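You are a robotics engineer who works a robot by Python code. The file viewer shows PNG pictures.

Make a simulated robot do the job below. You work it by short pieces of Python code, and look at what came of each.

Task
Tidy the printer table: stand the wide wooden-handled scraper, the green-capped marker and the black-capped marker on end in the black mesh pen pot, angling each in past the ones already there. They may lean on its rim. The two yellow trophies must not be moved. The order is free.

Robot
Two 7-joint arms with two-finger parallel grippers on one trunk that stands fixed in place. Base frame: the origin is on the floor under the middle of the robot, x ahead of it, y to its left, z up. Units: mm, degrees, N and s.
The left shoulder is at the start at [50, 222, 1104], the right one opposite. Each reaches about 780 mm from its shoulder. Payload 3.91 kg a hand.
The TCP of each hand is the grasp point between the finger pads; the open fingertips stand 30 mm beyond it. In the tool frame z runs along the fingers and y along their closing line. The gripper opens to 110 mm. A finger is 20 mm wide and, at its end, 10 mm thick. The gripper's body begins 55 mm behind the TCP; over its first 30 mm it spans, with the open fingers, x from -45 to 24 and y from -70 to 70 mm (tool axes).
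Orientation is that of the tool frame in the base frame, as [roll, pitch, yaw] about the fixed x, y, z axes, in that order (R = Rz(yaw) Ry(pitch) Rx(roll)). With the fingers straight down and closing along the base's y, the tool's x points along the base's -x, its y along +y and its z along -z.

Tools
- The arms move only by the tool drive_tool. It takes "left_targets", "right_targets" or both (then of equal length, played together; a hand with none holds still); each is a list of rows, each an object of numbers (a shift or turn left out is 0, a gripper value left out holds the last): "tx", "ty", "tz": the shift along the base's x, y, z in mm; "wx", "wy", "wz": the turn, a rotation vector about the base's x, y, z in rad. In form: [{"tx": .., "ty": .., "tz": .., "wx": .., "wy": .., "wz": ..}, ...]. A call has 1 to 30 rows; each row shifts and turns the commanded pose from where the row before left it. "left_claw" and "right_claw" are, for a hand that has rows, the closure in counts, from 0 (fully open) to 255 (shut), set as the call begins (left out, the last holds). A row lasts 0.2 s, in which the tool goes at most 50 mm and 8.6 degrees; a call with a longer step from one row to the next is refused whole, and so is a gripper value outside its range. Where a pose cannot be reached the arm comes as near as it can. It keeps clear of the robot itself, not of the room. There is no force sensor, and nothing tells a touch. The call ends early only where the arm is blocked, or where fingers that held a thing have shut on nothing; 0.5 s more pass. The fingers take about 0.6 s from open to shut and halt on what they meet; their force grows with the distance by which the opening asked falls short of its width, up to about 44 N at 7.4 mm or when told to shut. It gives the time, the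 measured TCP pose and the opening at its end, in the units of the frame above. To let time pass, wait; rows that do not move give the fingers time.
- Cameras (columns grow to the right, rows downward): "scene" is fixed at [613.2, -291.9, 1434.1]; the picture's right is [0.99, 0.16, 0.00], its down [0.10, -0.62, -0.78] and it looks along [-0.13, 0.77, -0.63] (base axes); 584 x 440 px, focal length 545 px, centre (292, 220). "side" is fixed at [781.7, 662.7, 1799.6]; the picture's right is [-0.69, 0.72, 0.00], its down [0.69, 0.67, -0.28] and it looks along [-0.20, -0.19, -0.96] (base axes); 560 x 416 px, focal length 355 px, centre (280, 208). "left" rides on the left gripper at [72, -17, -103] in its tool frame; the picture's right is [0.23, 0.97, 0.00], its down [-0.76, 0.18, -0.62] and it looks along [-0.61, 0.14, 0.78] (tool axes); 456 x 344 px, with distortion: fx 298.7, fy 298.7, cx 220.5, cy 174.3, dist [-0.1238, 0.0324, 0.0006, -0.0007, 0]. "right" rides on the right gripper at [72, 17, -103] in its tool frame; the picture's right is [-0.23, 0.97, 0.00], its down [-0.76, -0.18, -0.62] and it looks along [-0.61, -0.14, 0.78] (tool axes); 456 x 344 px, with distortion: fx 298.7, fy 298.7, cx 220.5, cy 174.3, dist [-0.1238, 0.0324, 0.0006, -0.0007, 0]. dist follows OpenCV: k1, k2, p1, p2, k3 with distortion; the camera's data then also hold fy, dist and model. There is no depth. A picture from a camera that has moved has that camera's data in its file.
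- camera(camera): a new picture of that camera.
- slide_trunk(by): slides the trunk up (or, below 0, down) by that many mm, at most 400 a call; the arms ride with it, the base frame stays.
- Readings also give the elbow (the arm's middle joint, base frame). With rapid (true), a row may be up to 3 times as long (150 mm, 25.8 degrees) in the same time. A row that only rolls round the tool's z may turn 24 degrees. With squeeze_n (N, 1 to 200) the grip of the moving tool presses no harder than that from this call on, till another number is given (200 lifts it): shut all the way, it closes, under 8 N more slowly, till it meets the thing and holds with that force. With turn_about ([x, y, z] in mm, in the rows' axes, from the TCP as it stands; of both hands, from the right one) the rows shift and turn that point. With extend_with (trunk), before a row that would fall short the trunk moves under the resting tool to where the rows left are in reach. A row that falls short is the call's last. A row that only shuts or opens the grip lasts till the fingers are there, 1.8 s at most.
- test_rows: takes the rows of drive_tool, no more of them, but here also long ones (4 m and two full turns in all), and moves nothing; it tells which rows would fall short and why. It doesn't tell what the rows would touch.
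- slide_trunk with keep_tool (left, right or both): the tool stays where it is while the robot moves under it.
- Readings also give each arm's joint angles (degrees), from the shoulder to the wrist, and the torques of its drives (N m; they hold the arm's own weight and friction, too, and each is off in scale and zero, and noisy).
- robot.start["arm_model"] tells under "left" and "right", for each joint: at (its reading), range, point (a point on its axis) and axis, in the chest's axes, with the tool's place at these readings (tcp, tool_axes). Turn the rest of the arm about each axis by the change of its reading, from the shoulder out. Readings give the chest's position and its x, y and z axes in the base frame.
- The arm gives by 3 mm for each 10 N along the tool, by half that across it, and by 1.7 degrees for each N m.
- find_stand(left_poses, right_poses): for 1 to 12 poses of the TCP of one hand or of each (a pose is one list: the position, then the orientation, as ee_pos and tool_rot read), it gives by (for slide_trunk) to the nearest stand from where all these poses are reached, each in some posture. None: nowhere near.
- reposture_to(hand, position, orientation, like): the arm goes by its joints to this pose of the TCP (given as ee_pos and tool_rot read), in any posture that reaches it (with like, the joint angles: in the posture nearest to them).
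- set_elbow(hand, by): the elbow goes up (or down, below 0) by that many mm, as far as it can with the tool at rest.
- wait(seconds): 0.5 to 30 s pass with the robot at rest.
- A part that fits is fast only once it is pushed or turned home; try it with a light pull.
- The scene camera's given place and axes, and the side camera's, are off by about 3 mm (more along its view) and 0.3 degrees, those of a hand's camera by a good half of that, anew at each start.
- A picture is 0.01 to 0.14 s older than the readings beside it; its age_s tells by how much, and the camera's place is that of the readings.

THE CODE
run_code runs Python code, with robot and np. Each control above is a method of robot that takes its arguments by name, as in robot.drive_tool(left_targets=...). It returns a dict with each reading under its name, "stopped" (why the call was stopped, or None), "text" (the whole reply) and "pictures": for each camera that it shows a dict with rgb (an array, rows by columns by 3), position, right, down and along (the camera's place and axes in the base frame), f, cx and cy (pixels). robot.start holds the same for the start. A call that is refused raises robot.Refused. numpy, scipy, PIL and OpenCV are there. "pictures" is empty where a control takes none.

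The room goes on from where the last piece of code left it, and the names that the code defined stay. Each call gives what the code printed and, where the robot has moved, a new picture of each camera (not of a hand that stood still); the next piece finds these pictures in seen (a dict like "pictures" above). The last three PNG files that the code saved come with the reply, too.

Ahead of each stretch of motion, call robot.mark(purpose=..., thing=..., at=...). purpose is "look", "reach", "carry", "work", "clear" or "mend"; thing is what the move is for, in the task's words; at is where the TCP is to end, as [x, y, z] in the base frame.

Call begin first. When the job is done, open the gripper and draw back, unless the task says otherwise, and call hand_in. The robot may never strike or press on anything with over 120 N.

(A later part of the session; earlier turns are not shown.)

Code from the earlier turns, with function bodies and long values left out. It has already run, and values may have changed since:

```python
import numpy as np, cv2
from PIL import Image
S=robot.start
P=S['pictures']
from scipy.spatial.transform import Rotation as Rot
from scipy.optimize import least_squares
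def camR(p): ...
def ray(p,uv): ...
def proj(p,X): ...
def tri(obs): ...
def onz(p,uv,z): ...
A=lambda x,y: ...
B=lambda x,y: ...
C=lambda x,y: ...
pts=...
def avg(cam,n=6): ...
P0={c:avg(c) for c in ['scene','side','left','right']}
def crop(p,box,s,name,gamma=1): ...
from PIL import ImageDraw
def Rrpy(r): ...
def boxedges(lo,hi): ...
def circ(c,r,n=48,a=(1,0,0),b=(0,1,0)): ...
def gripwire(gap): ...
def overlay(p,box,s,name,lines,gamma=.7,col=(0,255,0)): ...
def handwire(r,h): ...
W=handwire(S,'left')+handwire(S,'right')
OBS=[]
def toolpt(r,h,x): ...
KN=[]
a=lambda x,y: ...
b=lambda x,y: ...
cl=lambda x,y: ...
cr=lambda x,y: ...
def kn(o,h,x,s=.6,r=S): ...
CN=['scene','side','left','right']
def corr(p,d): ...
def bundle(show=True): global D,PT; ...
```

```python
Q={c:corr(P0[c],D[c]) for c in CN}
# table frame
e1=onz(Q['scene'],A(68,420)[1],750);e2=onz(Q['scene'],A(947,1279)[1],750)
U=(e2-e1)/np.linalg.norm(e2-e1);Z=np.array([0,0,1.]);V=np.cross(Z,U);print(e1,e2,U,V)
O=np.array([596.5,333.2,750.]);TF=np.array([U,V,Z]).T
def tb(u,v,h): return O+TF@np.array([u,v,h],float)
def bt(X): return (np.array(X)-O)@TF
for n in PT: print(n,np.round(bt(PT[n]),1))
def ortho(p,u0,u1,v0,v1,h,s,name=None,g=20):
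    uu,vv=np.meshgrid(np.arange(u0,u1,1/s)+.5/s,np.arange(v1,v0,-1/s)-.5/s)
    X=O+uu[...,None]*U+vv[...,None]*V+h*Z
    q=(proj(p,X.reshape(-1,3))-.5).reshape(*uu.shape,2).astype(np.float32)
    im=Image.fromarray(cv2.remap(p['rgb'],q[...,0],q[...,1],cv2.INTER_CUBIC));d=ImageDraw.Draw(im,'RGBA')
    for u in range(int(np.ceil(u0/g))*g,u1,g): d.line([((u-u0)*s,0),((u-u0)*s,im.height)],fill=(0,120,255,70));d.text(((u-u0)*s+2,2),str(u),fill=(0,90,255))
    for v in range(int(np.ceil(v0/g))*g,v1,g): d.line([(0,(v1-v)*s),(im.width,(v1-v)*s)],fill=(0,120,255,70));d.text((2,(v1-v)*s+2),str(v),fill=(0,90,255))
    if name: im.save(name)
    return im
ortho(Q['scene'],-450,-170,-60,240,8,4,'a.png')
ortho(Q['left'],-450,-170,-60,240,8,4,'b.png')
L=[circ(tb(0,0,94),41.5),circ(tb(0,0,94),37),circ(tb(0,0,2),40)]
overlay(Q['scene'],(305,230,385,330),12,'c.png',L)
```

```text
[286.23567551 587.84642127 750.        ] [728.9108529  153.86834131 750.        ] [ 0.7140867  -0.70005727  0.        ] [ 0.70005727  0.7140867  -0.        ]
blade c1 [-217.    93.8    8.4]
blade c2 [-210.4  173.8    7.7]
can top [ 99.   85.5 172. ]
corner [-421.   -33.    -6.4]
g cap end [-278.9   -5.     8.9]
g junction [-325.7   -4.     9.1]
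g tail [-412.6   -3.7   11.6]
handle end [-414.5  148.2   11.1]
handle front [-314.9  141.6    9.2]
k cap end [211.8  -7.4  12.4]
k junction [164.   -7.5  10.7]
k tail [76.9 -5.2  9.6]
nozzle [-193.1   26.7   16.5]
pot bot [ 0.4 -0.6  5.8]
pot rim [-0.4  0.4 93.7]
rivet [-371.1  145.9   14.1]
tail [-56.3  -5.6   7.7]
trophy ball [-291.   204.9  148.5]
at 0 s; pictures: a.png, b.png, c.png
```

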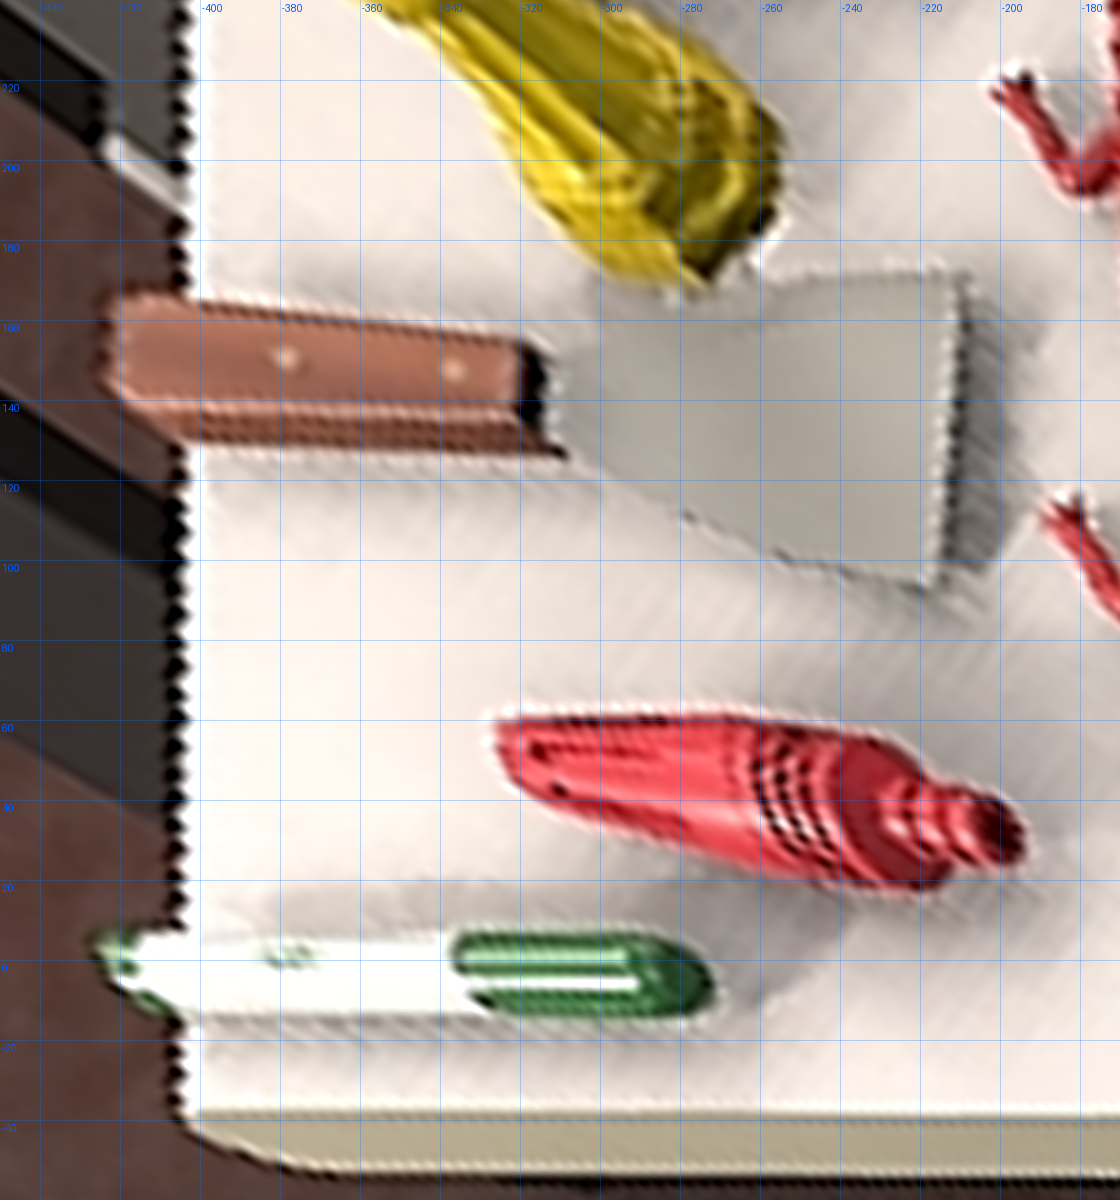

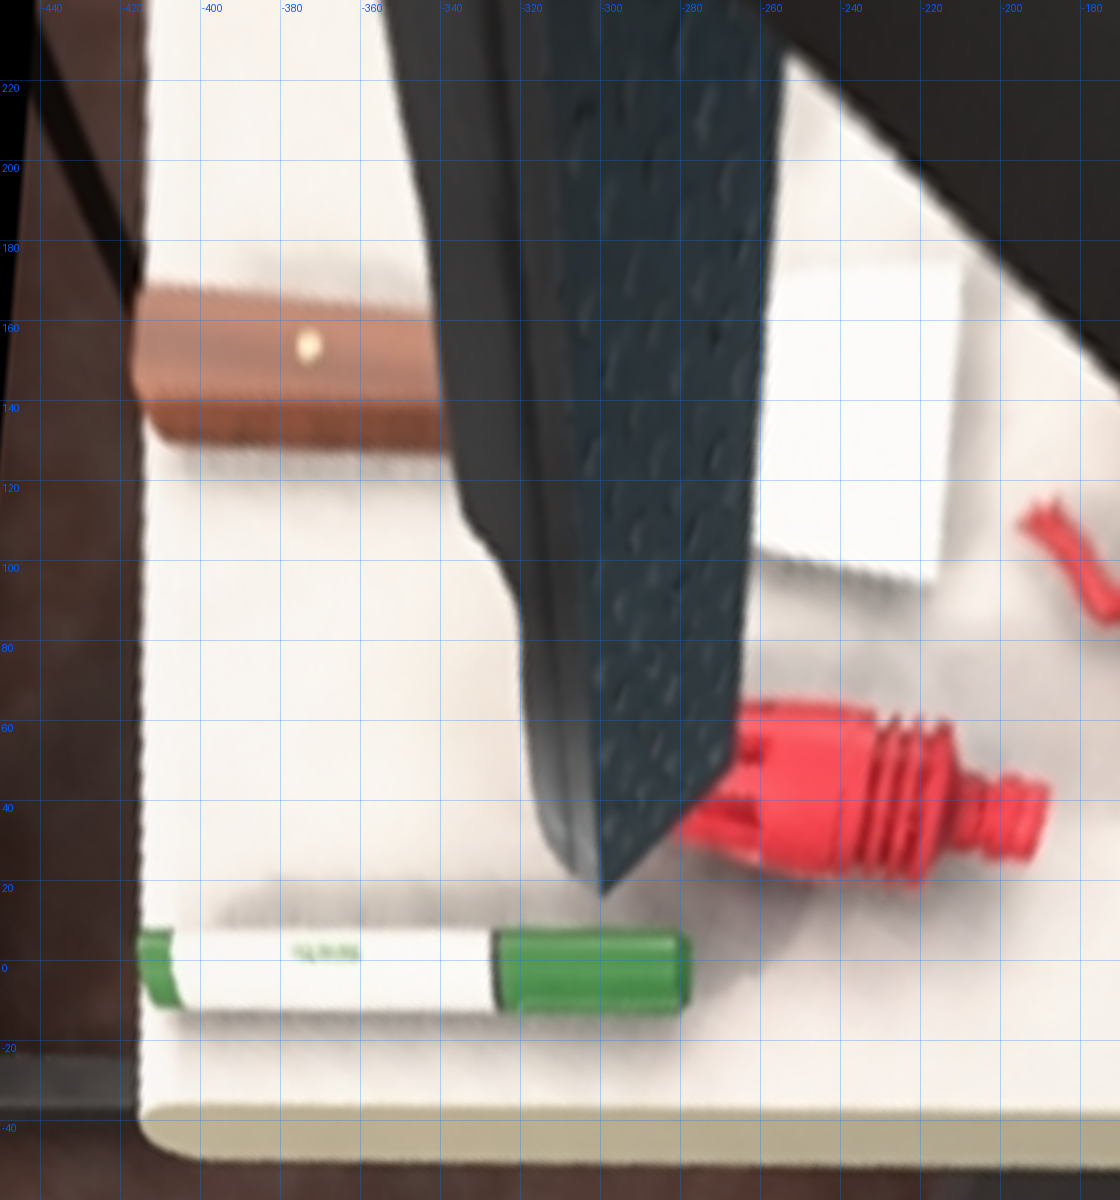

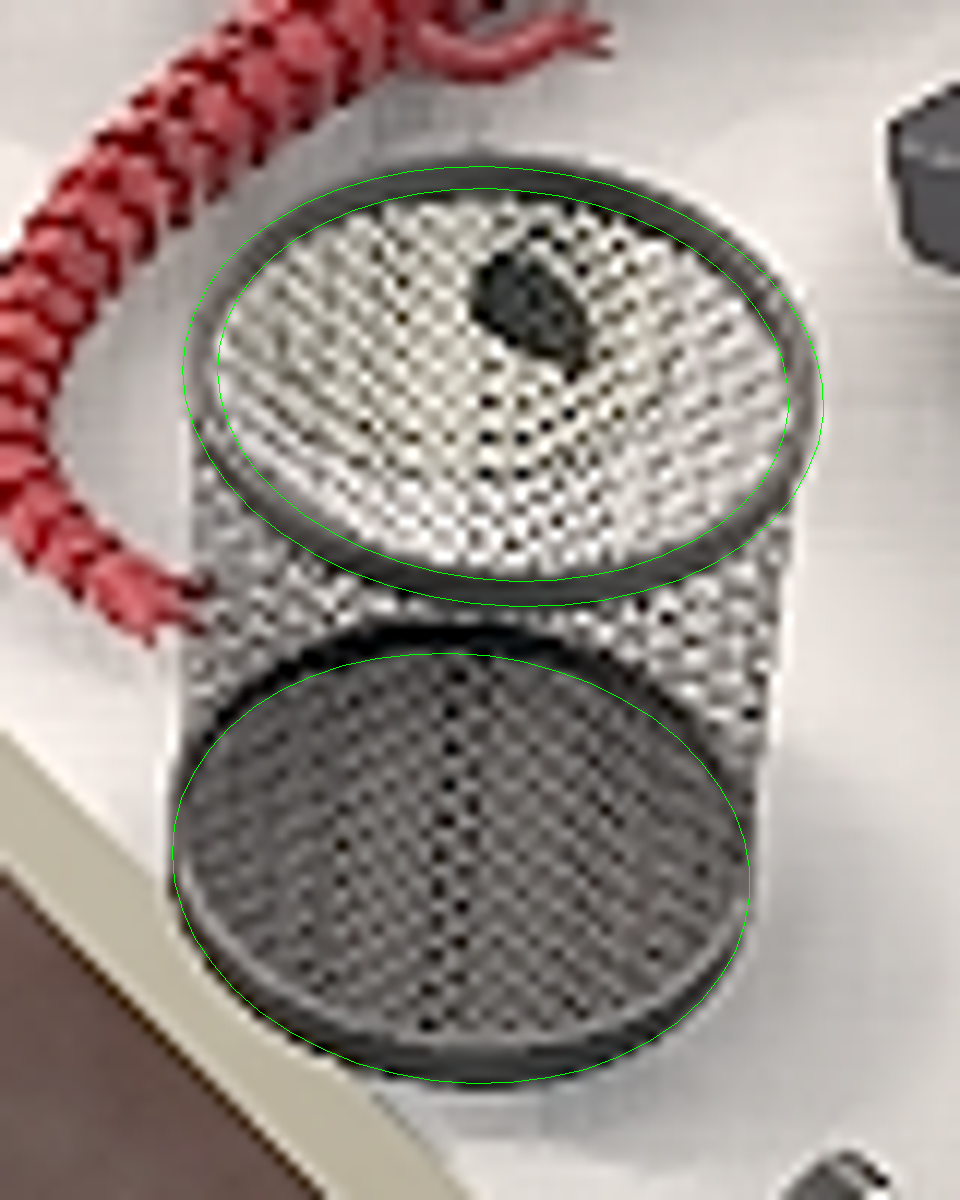

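```python
AM=S['arm_model']
def fk(q,h='left',chest=(-.3,-.4,1104.4)):
    m=AM[h];R=np.eye(3);t=np.zeros(3);J=[]
    for i in range(7):
        p=np.array(m['point'][i]);ax=np.array(m['axis'][i]);J.append(R@p+t+chest)
        Ri=Rot.from_rotvec(ax/np.linalg.norm(ax)*np.radians(q[i]-m['at'][i])).as_matrix()
        t=t+R@(p-Ri@p);R=R@Ri
    return R@np.array(m['tcp'])+t+chest,R@np.array(m['tool_axes']).T,np.array(J)
for e in (2,5,10,15,20,25,30,40):
    q=list(AM['left']['at']);q[3]=e;_,_,J=fk(q);print(e,np.linalg.norm(J[5]-J[1]).round(1))
def rv(ax,deg): ax=np.array(ax,float);return Rot.from_rotvec(ax/np.linalg.norm(ax)*np.radians(deg)).as_matrix()
def rpy(R): return Rot.from_matrix(R).as_euler('xyz',degrees=True)
def graspR(axis,xs,alpha,roll):
    # axis: horizontal unit along the thing (~ +U); xs: tool x along +-axis; alpha: wrist leans to -axis; roll: wrist leans to -V
    z=-Z;x=xs*axis;R=np.array([x,np.cross(z,x),z]).T
    return rv(axis,roll)@rv(np.cross(Z,axis),-alpha)@R
sa=tb(-213.7,133.8,0)-tb(-414.5,148.2,0);sa/=np.linalg.norm(sa);send=tb(-414.5,148.2,7.5)
Rs=graspR(sa,-1,12,7);gs=send+90*sa;ts=gs-Rs[:,2]*26
print(ts,rpy(Rs),bt(ts-190*Rs[:,2]),np.linalg.norm((ts-190*Rs[:,2])[:2]-[49.7,221.8]))
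ka=PT['k cap end']-PT['k tail'];ka[2]=0;ka/=np.linalg.norm(ka)
Rk=graspR(ka,1,5,7);gk=tb(76.9,-5.2,9)+27*ka;tk=gk-Rk[:,2]*25
print(tk,rpy(Rk),bt(tk-190*Rk[:,2]),np.linalg.norm((tk-190*Rk[:,2])[:2]-[49.7,221.8]))
print(robot.find_stand(left_poses=[list(ts)+list(rpy(Rs)),list(tk)+list(rpy(Rk))])['text'])
tp=(-291,204.9)
L=[circ(tb(*tp,h),r) for h,r in [(0,30),(15,30),(30,20),(65,17),(110,26),(148.5,33)]]
overlay(Q['scene'],(260,95,380,225),8,'a.png',L,1)
ortho(Q['scene'],-70,260,-60,140,9,4,'b.png')
```

```text
2 586.2
5 586.8
10 586.8
15 585.8
20 583.6
25 580.4
30 576.0
40 564.0
[457.95395841 663.75895973 782.74227256] [172.84521908  11.90923785 129.98269696] [-371.36620557  119.2920748   217.20503356] 584.6063353254198
[663.03834383 255.84659469 783.71923035] [-172.97352792   -4.96263693  -46.01591711] [ 84.71687347 -31.43879014 221.58538098] 586.0364391060427
by: None
at 0 s; pictures: scene, side, a.png, b.png
```

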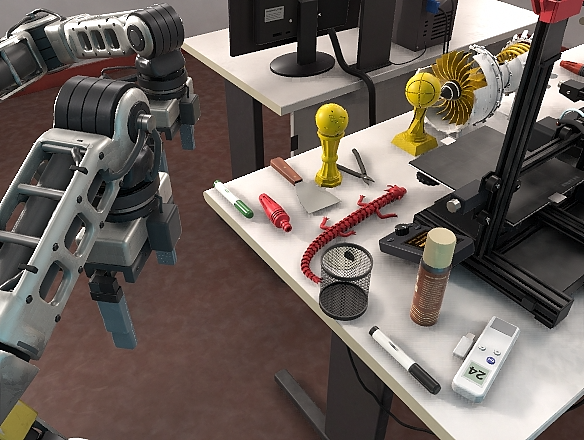

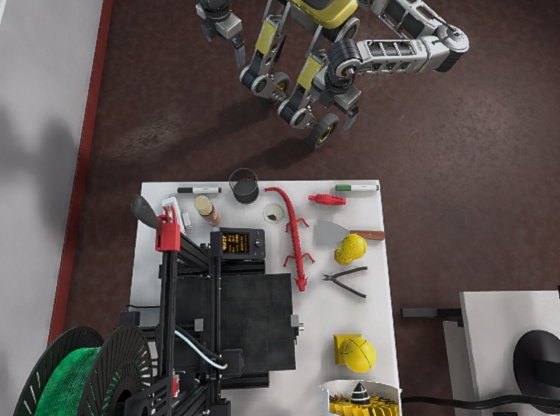

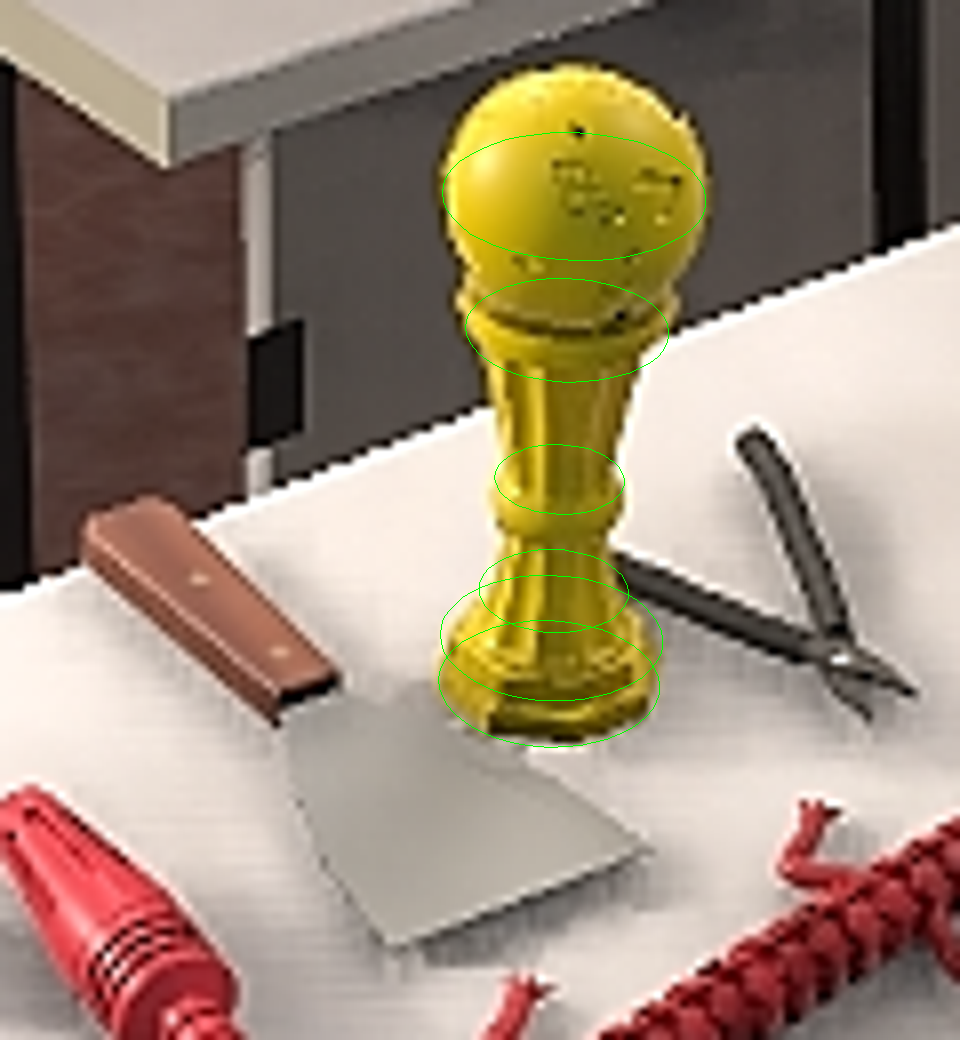

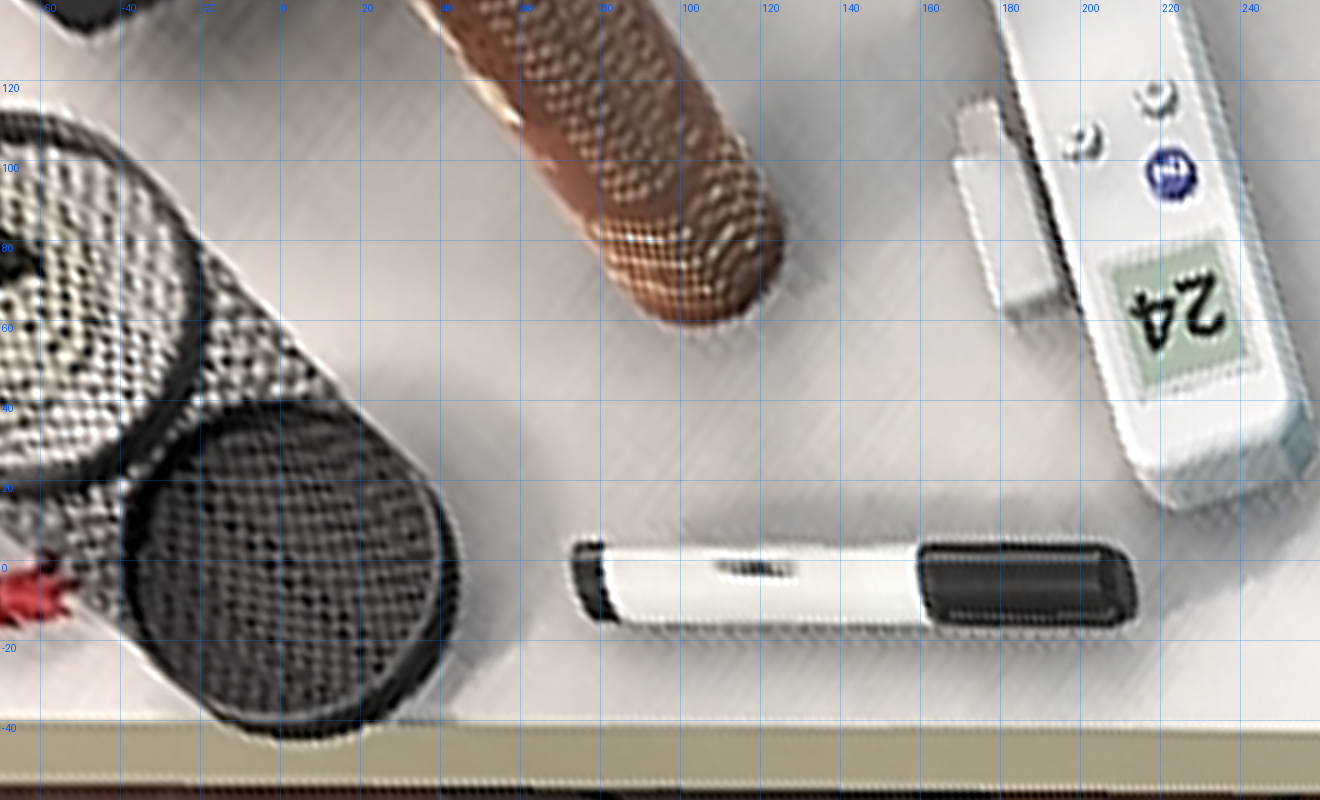

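```python
SH=np.array([49.7,221.8])
for xs in (-1,1):
  for al,ro in [(12,7),(10,8),(10,9),(8,10),(8,12)]:
    Rs=graspR(sa,xs,al,ro);ts=send+90*sa-Rs[:,2]*27
    print('scr',xs,al,ro,np.linalg.norm((ts-190*Rs[:,2])[:2]-SH).round(1),robot.find_stand(left_poses=[list(ts)+list(rpy(Rs))])['text'])
for g,al,ro in [(27,5,7),(27,5,9),(27,5,11),(32,10,7),(32,10,9),(40,15,7),(40,15,9)]:
    Rk=graspR(U,1,al,ro);tk=tb(76+g,-6,9)-Rk[:,2]*26
    print('blk',g,al,ro,np.linalg.norm((tk-190*Rk[:,2])[:2]-SH).round(1),robot.find_stand(left_poses=[list(tk)+list(rpy(Rk))])['text'])
```

```text
scr -1 12 7 584.5 by: None
scr -1 10 8 579.5 by: None
scr -1 10 9 575.8 by: None
scr -1 8 10 570.8 by: None
scr -1 8 12 563.5 by: None
scr 1 12 7 584.5 by: None
scr 1 10 8 579.5 by: None
scr 1 10 9 575.8 by: None
scr 1 8 10 570.8 by: None
scr 1 8 12 563.5 by: None
blk 27 5 7 585.1 by: None
blk 27 5 9 579.6 by: None
blk 27 5 11 574.3 by: None
blk 32 10 7 576.1 by: None
blk 32 10 9 570.7 by: None
blk 40 15 7 569.6 by: None
blk 40 15 9 564.2 by: None
at 0 s; pictures: scene, side
```

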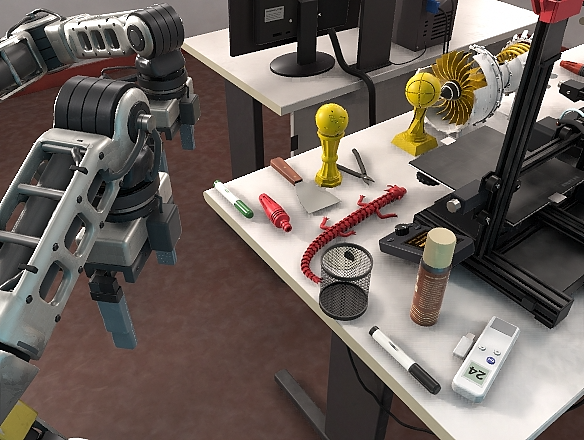

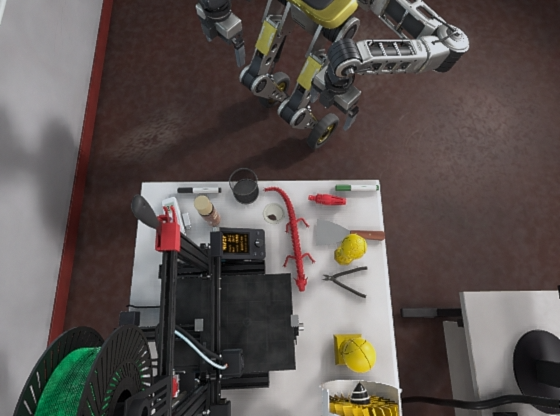

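```python
def row(p0,R0,p1,R1):
    w=Rot.from_matrix(R1@R0.T).as_rotvec();d=np.array(p1)-p0
    return dict(zip(['tx','ty','tz','wx','wy','wz'],map(float,np.r_[d,w])))
p0=np.array(S['left_ee_pos']);R0=Rrpy(S['left_tool_rot'])
dirn=np.array([.68,.733]);dirn/=np.linalg.norm(dirn)
for dist in (480,520,540,550,560,570,580,585):
    p=np.r_[SH+dirn*dist,914.]
    r=robot.test_rows(left_targets=[row(p0,R0,p,R0)])
    print(dist,repr(r['text']),'|',robot.find_stand(left_poses=[list(p)+list(rpy(R0))])['text'],robot.find_stand(left_poses=[list(p-[0,0,132])+list(rpy(R0))])['text'])
Rs=graspR(sa,-1,10,8);ts=send+90*sa-Rs[:,2]*27
print(robot.test_rows(left_targets=[row(p0,R0,ts,Rs)]))
```

```text
480 'every row is in reach' | by: 0.0 by: -100.0
520 'every row is in reach' | by: 0.0 by: -100.0
540 'every row is in reach' | by: 0.0 by: -100.0
550 'every row is in reach' | by: 0.0 by: -100.0
560 'every row is in reach' | by: None by: None
570 'every row is in reach' | by: None by: None
580 'every row is in reach' | by: None by: None
585 'every row is in reach' | by: None by: None
{'stopped': None, 'text': 'left hand would fall short: row 1 (row 1: the arm is stretched; short by 9.0 mm and 1.0 degrees; the last pose is in reach with the trunk moved by -50.0 mm; with extend_with the robot looks for a place from which the rows are in reach)', 'left hand would fall short': 'row 1 (row 1: the arm is stretched; short by 9.0 mm and 1.0 degrees; the last pose is in reach with the trunk moved by -50.0 mm; with extend_with the robot looks for a place from which the rows are in reach)', 'pictures': {}}
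at 0 s; pictures: scene, side
```

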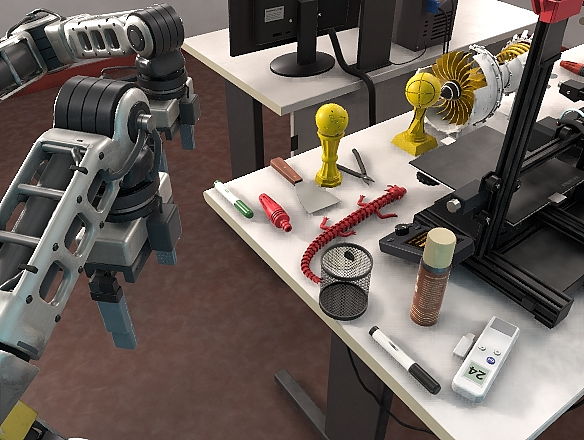

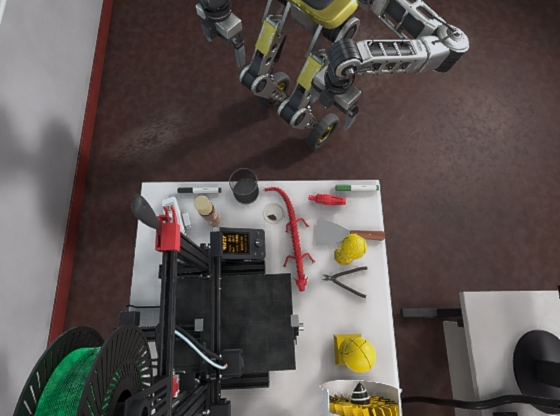

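```python
from scipy.spatial.transform import Slerp
from scipy.ndimage import gaussian_filter1d
def boxpts(lo,hi,st=4):
    lo,hi=np.minimum(lo,hi),np.maximum(lo,hi)
    g=[np.linspace(l,h,max(2,int((h-l)/st)+1)) for l,h in zip(lo,hi)]
    X=np.stack(np.meshgrid(*g,indexing='ij'),-1).reshape(-1,3)
    return X[(np.isclose(X,lo)|np.isclose(X,hi)).any(1)]
def sph(c,r,n=400):
    i=np.arange(n)+.5;ph=np.arccos(1-2*i/n);th=np.pi*(1+5**.5)*i
    return np.array(c)+r*np.c_[np.cos(th)*np.sin(ph),np.sin(th)*np.sin(ph),np.cos(ph)]
def grippts(gap):
    g=gap/2;F=[]
    for s in (1,-1): F+=[boxpts((-10,s*g,10),(10,s*(g+10),30),2),boxpts((-11,s*g,-38),(11,s*(g+15),10),3),boxpts((-13,s*g,-55),(13,s*(g+16),-38))]
    return {'fing':np.vstack(F),'body':np.vstack([boxpts((-24,-57,-103),(24,57,-55))]+[circ((0,0,z),38) for z in range(-160,-100,5)]),
      'box':boxpts((-45,-20,-98),(-24,20,-60)),'cam':sph((78,-18,-110),26),'wrist':sph((0,0,-190),58)}
def revd(X,c,prof):
    # distance to a solid of revolution, prof=[(h,r)]
    r=np.hypot(X[:,0]-c[0],X[:,1]-c[1]);hs=np.arange(prof[0][0],prof[-1][0]+.1,2);rs=np.interp(hs,*np.array(prof).T)
    return np.hypot(np.maximum(r[:,None]-rs,0),X[:,2:3]-hs).min(1)
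def boxd(X,lo,hi): return np.linalg.norm(np.maximum(np.maximum(np.array(lo)-X,X-np.array(hi)),0),axis=1)
tro=[(0,31),(15,31),(30,20),(65,18),(105,24),(115,29),(130,29),(140,33),(157,33),(170,26),(182,5)]
POT=np.array([0.,0.])
def potd(X):
    r=np.hypot(X[:,0]-POT[0],X[:,1]-POT[1]);return np.hypot(r-39.2,np.maximum(X[:,2]-94,0))-2.3
OB={'trophy':lambda X:revd(X,(-291,205),tro),'can':lambda X:revd(X,(99,86),[(0,23),(174,23)]),'pot':potd,
 'table':lambda X:np.where((X[:,1]>-36)&(X[:,0]>-420),X[:,2],boxd(X,(-420,-36,-25),(330,900,0))),
 'clutter':lambda X:np.minimum(np.minimum(boxd(X,(-315,10,0),(-190,55,36)),boxd(X,(-200,-15,0),(-50,340,25))),boxd(X,(-70,110,0),(300,500,75)))}
def clear(p,R,gap,held=None,thr=30):
    G=grippts(gap)
    if held is not None: G['held']=held
    out={}
    for k,g in G.items():
        X=bt(g@R.T+p)
        for o,f in OB.items():
            d=f(X).min()
            if d<thr: out[k+'-'+o]=round(float(d),1)
    return out
def clearpath(ps,gap,held=None,thr=30):
    out={}
    for i,(p,R) in enumerate(ps):
        for k,d in clear(p,R,gap,held,thr).items():
            if k not in out or d<out[k][0]: out[k]=(d,i)
    return out
def path(wps,v=40,w=7.5,blend=.7,ramp=2.5):
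    # smooth path through waypoints; v mm and w deg a row at most
    s=[0]
    for (p,R),(q,R2) in zip(wps,wps[1:]): s.append(s[-1]+max(np.linalg.norm(q-p)/v,np.degrees(Rot.from_matrix(R2@R.T).magnitude())/w,1e-3))
    n=600;ss=np.linspace(0,s[-1],n)
    Pp=np.stack([np.interp(ss,s,[p[i] for p,_ in wps]) for i in range(3)],1)
    Qq=Slerp(s,Rot.from_matrix([R for _,R in wps]))(np.clip(ss,0,s[-1])).as_quat()
    for i in range(1,n):
        if Qq[i]@Qq[i-1]<0: Qq[i]*=-1
    Y=np.c_[Pp,Qq]
    if len(wps)>2 and blend:
        Ye=np.vstack([2*Y[0]-Y[:0:-1],Y,2*Y[-1]-Y[-2::-1]]);Y=gaussian_filter1d(Ye,min(blend/s[-1]*n,n/4.5),axis=0)[n-1:2*n-1]
    N=1
    while True:
        k=np.arange(N)+.5;vel=np.minimum(1,np.minimum(k,N-k)/ramp)
        if vel.sum()>=s[-1]: break
        N+=1
    u=np.r_[0,np.cumsum(vel)]/vel.sum()*s[-1]
    Yi=np.stack([np.interp(u,ss,Y[:,j]) for j in range(7)],1)
    return [(y[:3],Rot.from_quat(y[3:]).as_matrix()) for y in Yi]
def rows(ps): return [row(*a,*b) for a,b in zip(ps,ps[1:])]
def frame(a,n):
    a=np.array(a,float)/np.linalg.norm(a);n=np.array(n,float);n=n-a*(a@n);n/=np.linalg.norm(n);return np.array([a,np.cross(n,a),n]).T
for al,ro in [(12,8),(10,8),(10,9),(8,9)]:
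    Rs=graspR(sa,-1,al,ro);ts=send+90*sa-Rs[:,2]*29.5
    print(al,ro,clear(ts,Rs,40),clear(ts-20*Rs[:,2],Rs,40))
dz=np.array([0,0,120.])
for xs in (-1,1):
    Rs=graspR(sa,xs,11,8);ts=send+90*sa-Rs[:,2]*29
    Fs=frame(sa,-Rs[:,2]);Fp=frame(TF@[0,np.sin(.24),np.cos(.24)],-V);Rp=Fp@Fs.T@Rs;tp_=tb(0,22,110)-29*Rp[:,2]
    Rk=graspR(U,1,7,8);tk=tb(106,-6,9)-Rk[:,2]*26
    Rkp=frame(-TF@[.08,.3,.95],-V)@frame(U,-Rk[:,2]).T@Rk;tkp=tb(25,8,110)-26*Rkp[:,2]
    seq=[(ts-70*Rs[:,2]-10*V,Rs),(ts,Rs),(ts+50*Z-50*V,Rs),(tp_+110*Z,Rp),(tp_,Rp),(tp_-70*V+20*Z,Rp),(tk+80*Z-50*V,Rk),(tk,Rk),(tk+80*Z-30*V,Rk),(tkp+115*Z,Rkp),(tkp,Rkp)]
    print(xs,robot.test_rows(left_targets=rows([(p0,R0)]+[(p+dz,R) for p,R in seq]))['text'])
    print(clear(tp_,Rp,40),clear(tk,Rk,32),clear(tkp,Rkp,30))
```

```text
12 8 {'fing-trophy': 9.8, 'fing-table': 0.8, 'body-trophy': 5.8} {'fing-trophy': 21.9, 'fing-table': 20.2, 'body-trophy': 7.4}
10 8 {'fing-trophy': 9.8, 'fing-table': 1.1, 'body-trophy': 3.4} {'fing-trophy': 21.5, 'fing-table': 20.6, 'body-trophy': 4.7}
10 9 {'fing-trophy': 9.9, 'fing-table': 0.6, 'body-trophy': 4.5} {'fing-trophy': 22.0, 'fing-table': 20.1, 'body-trophy': 6.1}
8 9 {'fing-trophy': 9.8, 'fing-table': 0.9, 'body-trophy': 2.5} {'fing-trophy': 21.6, 'fing-table': 20.5, 'body-trophy': 3.7}
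-1 left hand would fall short: row 2, 4, 5, 6, 7, 8, 9, 10, 11 (row 2: joint 1, 5 at its end (1 is at the shoulder); short by 12.0 mm and 0.0 degrees; another posture of the arm reaches the last pose; with extend_with the robot looks for a place from which the rows are in reach)
{'fing-pot': 3.9, 'body-pot': 21.4} {'fing-table': 0.2, 'body-can': 23.8, 'body-pot': 29.9, 'box-pot': 8.9} {'fing-pot': 1.8}
1 left hand would fall short: row 2, 4, 5, 6, 7, 8, 9, 10, 11 (row 2: joint 1, 5 at its end (1 is at the shoulder); short by 13.0 mm and 0.0 degrees; another posture of the arm reaches the last pose; with extend_with the robot looks for a place from which the rows are in reach)
{'fing-pot': 3.9, 'body-pot': 21.4, 'box-pot': 26.5} {'fing-table': 0.2, 'body-can': 23.8, 'body-pot': 29.9, 'box-pot': 8.9} {'fing-pot': 1.8}
at 0 s; pictures: scene, side
```

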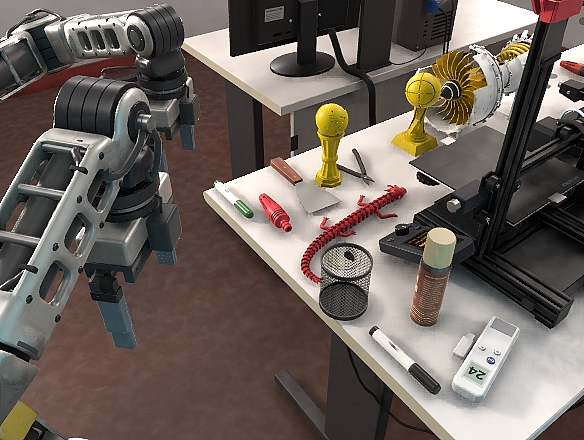

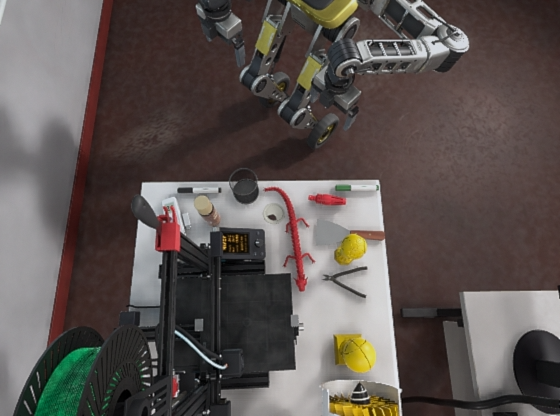

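```python
RG=np.array(AM['left']['range'])
def ik(p,R,q0,cz=984.4,wq=.02):
    def f(q):
        t,Rr,_=fk(q,chest=(-.3,-.4,cz));return np.r_[t-p,200*Rot.from_matrix(Rr@R.T).as_rotvec(),wq*(q-q0)]
    o=least_squares(f,np.clip(q0,RG[:,0]+.1,RG[:,1]-.1),bounds=RG.T);return o.x,np.linalg.norm(o.fun[:6])
for xs in (-1,1):
    Rs=graspR(sa,xs,16,9);ts=send+90*sa-Rs[:,2]*30
    Fs=frame(sa,-Rs[:,2]);Fp=frame(TF@[0,np.sin(.24),np.cos(.24)],-V);Rp=Fp@Fs.T@Rs;tp_=tb(0,22,112)-30*Rp[:,2]
    seq=[(ts-70*Rs[:,2]-10*V,Rs),(ts,Rs),(ts+50*Z-50*V,Rs),(tp_+110*Z,Rp),(tp_,Rp),(tp_-70*V+20*Z,Rp),(tk+80*Z-50*V,Rk),(tk,Rk),(tk+80*Z-30*V,Rk),(tkp+115*Z,Rkp),(tkp,Rkp)]
    print(xs,clear(ts,Rs,38))
    best=min([ik(*seq[0],np.array([75,60,-60,35,90,-90,j7.real])) for j7 in (-120,0,120)],key=lambda a:a[1]);q=best[0];print(np.round(q),best[1].round(2))
    for a_,b_ in zip(seq,seq[1:]):
        for p,R in path([a_,b_],60,15)[1:]: q,e=ik(p,R,q)
        print(np.round(q),round(e,2),np.round(bt(fk(q,chest=(0,0,984.4))[2][3])))
    print(robot.test_rows(left_targets=rows([(p0,R0),seq[0]]+[(p+dz,R) for p,R in seq]))['text'])
```

```text
-1 {'fing-trophy': 11.1, 'fing-table': 0.2, 'body-trophy': 11.7}
[ 81.  72. -58.  38.  85. -92. -85.] 0.01
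[ 77.  64. -59.  25.  86. -84. -92.] 0.0 [-391. -175.  211.]
[ 71.  81. -58.  58.  93. -86. -74.] 0.0 [-471. -209.  223.]
[ 69.  42. -66.  99. -18. -98.  77.] 0.0 [-282. -175.  158.]
[ 59.  40. -71.  94. -26. -95.  91.] 0.0 [-288. -189.  115.]
[  59.   38.  -72.  106.  -28. -108.   85.] 0.0 [-278. -192.  111.]
[  73.   -7.   14.   50.  -17. -111.  128.] 0.0 [ -84. -282.  168.]
[ 76.  -1.  16.  26. -15. -91. 129.] 0.0 [-105. -254.  183.]
[  77.   -4.   15.   42.  -17. -107.  128.] 0.0 [ -90. -269.  187.]
[  63.   18.  -30.   88.  -19. -105.   43.] 0.0 [-180. -219.  122.]
[ 49.  20. -32.  90. -23. -97.  53.] 0.0 [-215. -240.   60.]
left hand would fall short: row 7, 8, 9 (row 7: the arm would meet the other arm; short by 36.0 mm and 0.0 degrees; another posture of the arm reaches the last pose; with extend_with the robot looks for a place from which the rows are in reach)
1 {'fing-trophy': 11.1, 'fing-table': 0.2, 'body-trophy': 11.7, 'cam-trophy': 14.4}
[ 82.  72. -59.  38.  85. -92.  95.] 0.0
[ 77.  64. -59.  25.  87. -84.  88.] 0.0 [-391. -175.  211.]
[ 71.  81. -58.  58.  93. -86. 106.] 0.0 [-471. -209.  224.]
[ 170.  147. -147.  130.   39.  -32.  172.] 232.93 [-451. -358.   -8.]
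[ 170.  147. -147.  124.   44.  -38.  172.] 233.53 [-451. -358.   -8.]
[ 170.  147. -147.  132.   43.  -44.  172.] 231.07 [-451. -358.   -8.]
[ 116.   15. -141.   50.  133.  -68.  154.] 0.0 [-168. -226.  347.]
[  98.   12. -139.   26.  135.  -69.  142.] 0.01 [-136. -223.  262.]
[ 112.   14. -140.   42.  134.  -71.  149.] 0.0 [-159. -225.  331.]
[ 136.   20. -147.   88.   69.  -73.  106.] 0.0 [-227. -249.  425.]
[ 121.   21. -147.   90.   57.  -74.  120.] 0.0 [-200. -220.  367.]
left hand would fall short: row 5, 6, 7, 8 (row 5: the arm would meet the robot's body; short by 43.0 mm and 13.0 degrees; another posture of the arm reaches the last pose; with extend_with the robot looks for a place from which the rows are in reach)
at 0 s; pictures: scene, side
```

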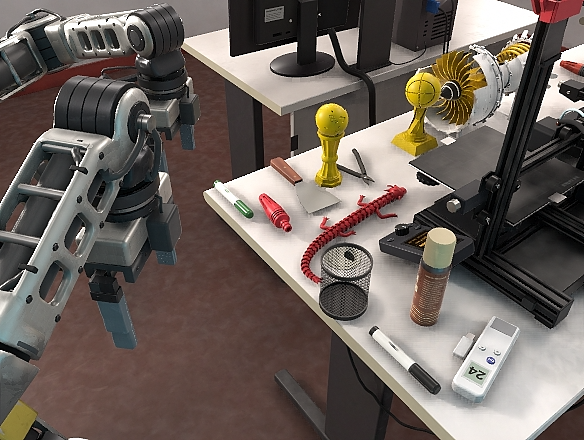

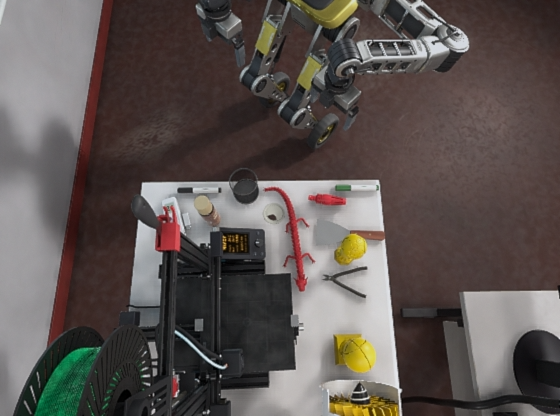

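```python
CMD={'left':(np.array(S['left_ee_pos']),Rrpy(S['left_tool_rot']))}
LOG=[]
def cnt(gap): return int(round(255*(1-gap/110)))
def show(r):
    p=np.array(r['left_ee_pos']);R=Rrpy(r['left_tool_rot'])
    print('stopped',r['stopped'],'t',r['time_s'],'tcp(t)',np.round(bt(p),1),'err(t)',np.round((p-CMD['left'][0])@TF,1),np.round(np.degrees(Rot.from_matrix(R@CMD['left'][1].T).as_rotvec())@TF,2),'gap',r['left_finger_gap'])
    print(r['left_joint angles'],r['left_joint torques'],r['chest position'])
def go(ps,gap=None,**kw):
    global last
    rw=rows(ps);t=robot.test_rows(left_targets=rw,**{k:v for k,v in kw.items() if k=='right_targets'})['text']
    assert t.startswith('every row'),t
    if gap is not None: kw['left_claw']=cnt(gap)
    last=robot.drive_tool(left_targets=rw,**kw);CMD['left']=ps[-1];show(last);LOG.append(last);return last
Rs=graspR(sa,-1,16,9);ts=send+90*sa-Rs[:,2]*30
pre=ts-55*Rs[:,2]-12*V-8*U
ps=path([CMD['left'],(pre+35*Z-45*V-20*U,Rs),(pre,Rs)],v=42)
print(len(ps),clearpath(ps,42,thr=50))
pr=np.array(S['right_ee_pos']);n=len(ps)-1;k=np.linspace(0,1,n+1);k=k*k*(3-2*k);dr=np.array([-30,-190,0.])
rr=rows([(pr+dr*a_,np.eye(3)) for a_ in k])
robot.mark(purpose='reach',thing='wide wooden-handled scraper',at=[float(x) for x in ts])
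go(ps,38,right_targets=rr)
last=robot.slide_trunk(by=-120,keep_tool='left');show(last);print(last['right_ee_pos'])
```

```text
12 {'fing-clutter': (48.9, 10), 'body-trophy': (34.8, 11), 'fing-trophy': (48.8, 11)}
stopped None t 3.0 tcp(t) [-356.9  118.7   86.7] err(t) [ 0.1 -0.  -1.5] [-0.04  0.1   0.09] gap 37.7
[45.8, 62.5, -14.0, 34.2, 66.8, -83.8, -92.3] [5.92, 11.53, 3.13, 2.76, 0.18, -0.01, -0.01] [-0.4, -0.4, 1104.4]
stopped None t 5.5 tcp(t) [-357.3  119.4   88.6] err(t) [-0.3  0.8  0.4] [-0.04  0.1   0.19] gap 37.7
[63.7, 66.4, -19.2, 38.6, 61.6, -98.6, -87.7] [5.75, 7.61, 3.09, 2.87, 0.25, 0.21, -0.05] [-0.9, -0.4, 982.4]
[364.7, -110.6, 903.8]
at 6 s; pictures: scene, right, left, side
```

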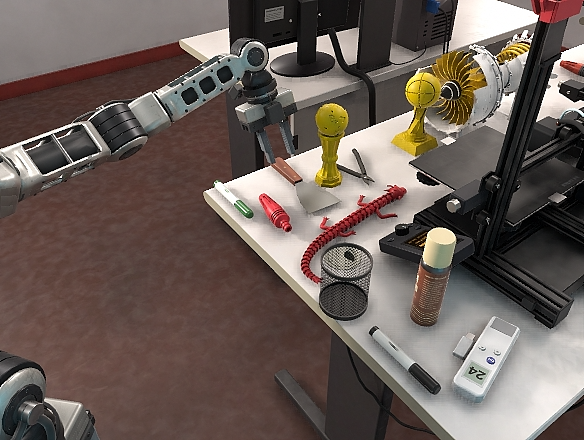

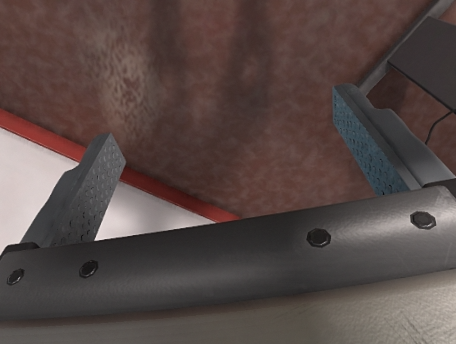

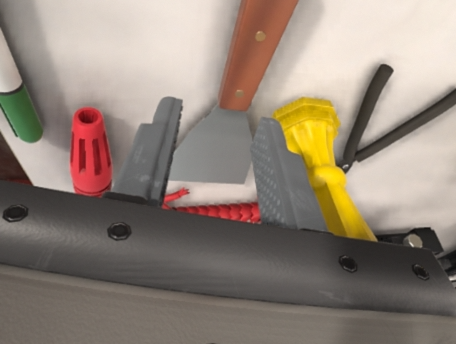

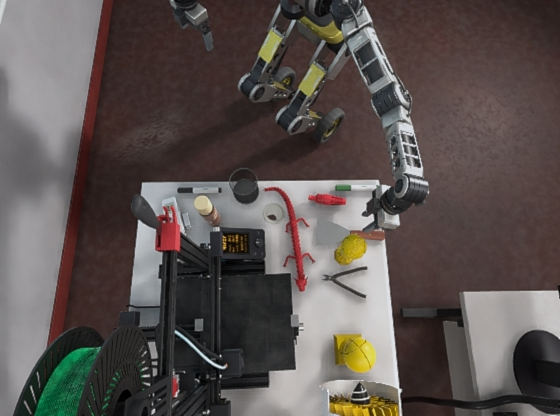

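```python
P1={c:avg(c,3) for c in ['scene','side','left']};R1=last
crop(P1['left'],(130,0,400,210),5,'a.png')
overlay(corr(P1['scene'],D['scene']),(220,70,360,220),8,'b.png',handwire(R1,'left')[:48],1)
ortho(corr(P1['left'],D['left']),-400,-200,80,240,15,6,'c.png',g=10)
```

```text
at 6 s; pictures: a.png, b.png, c.png
```

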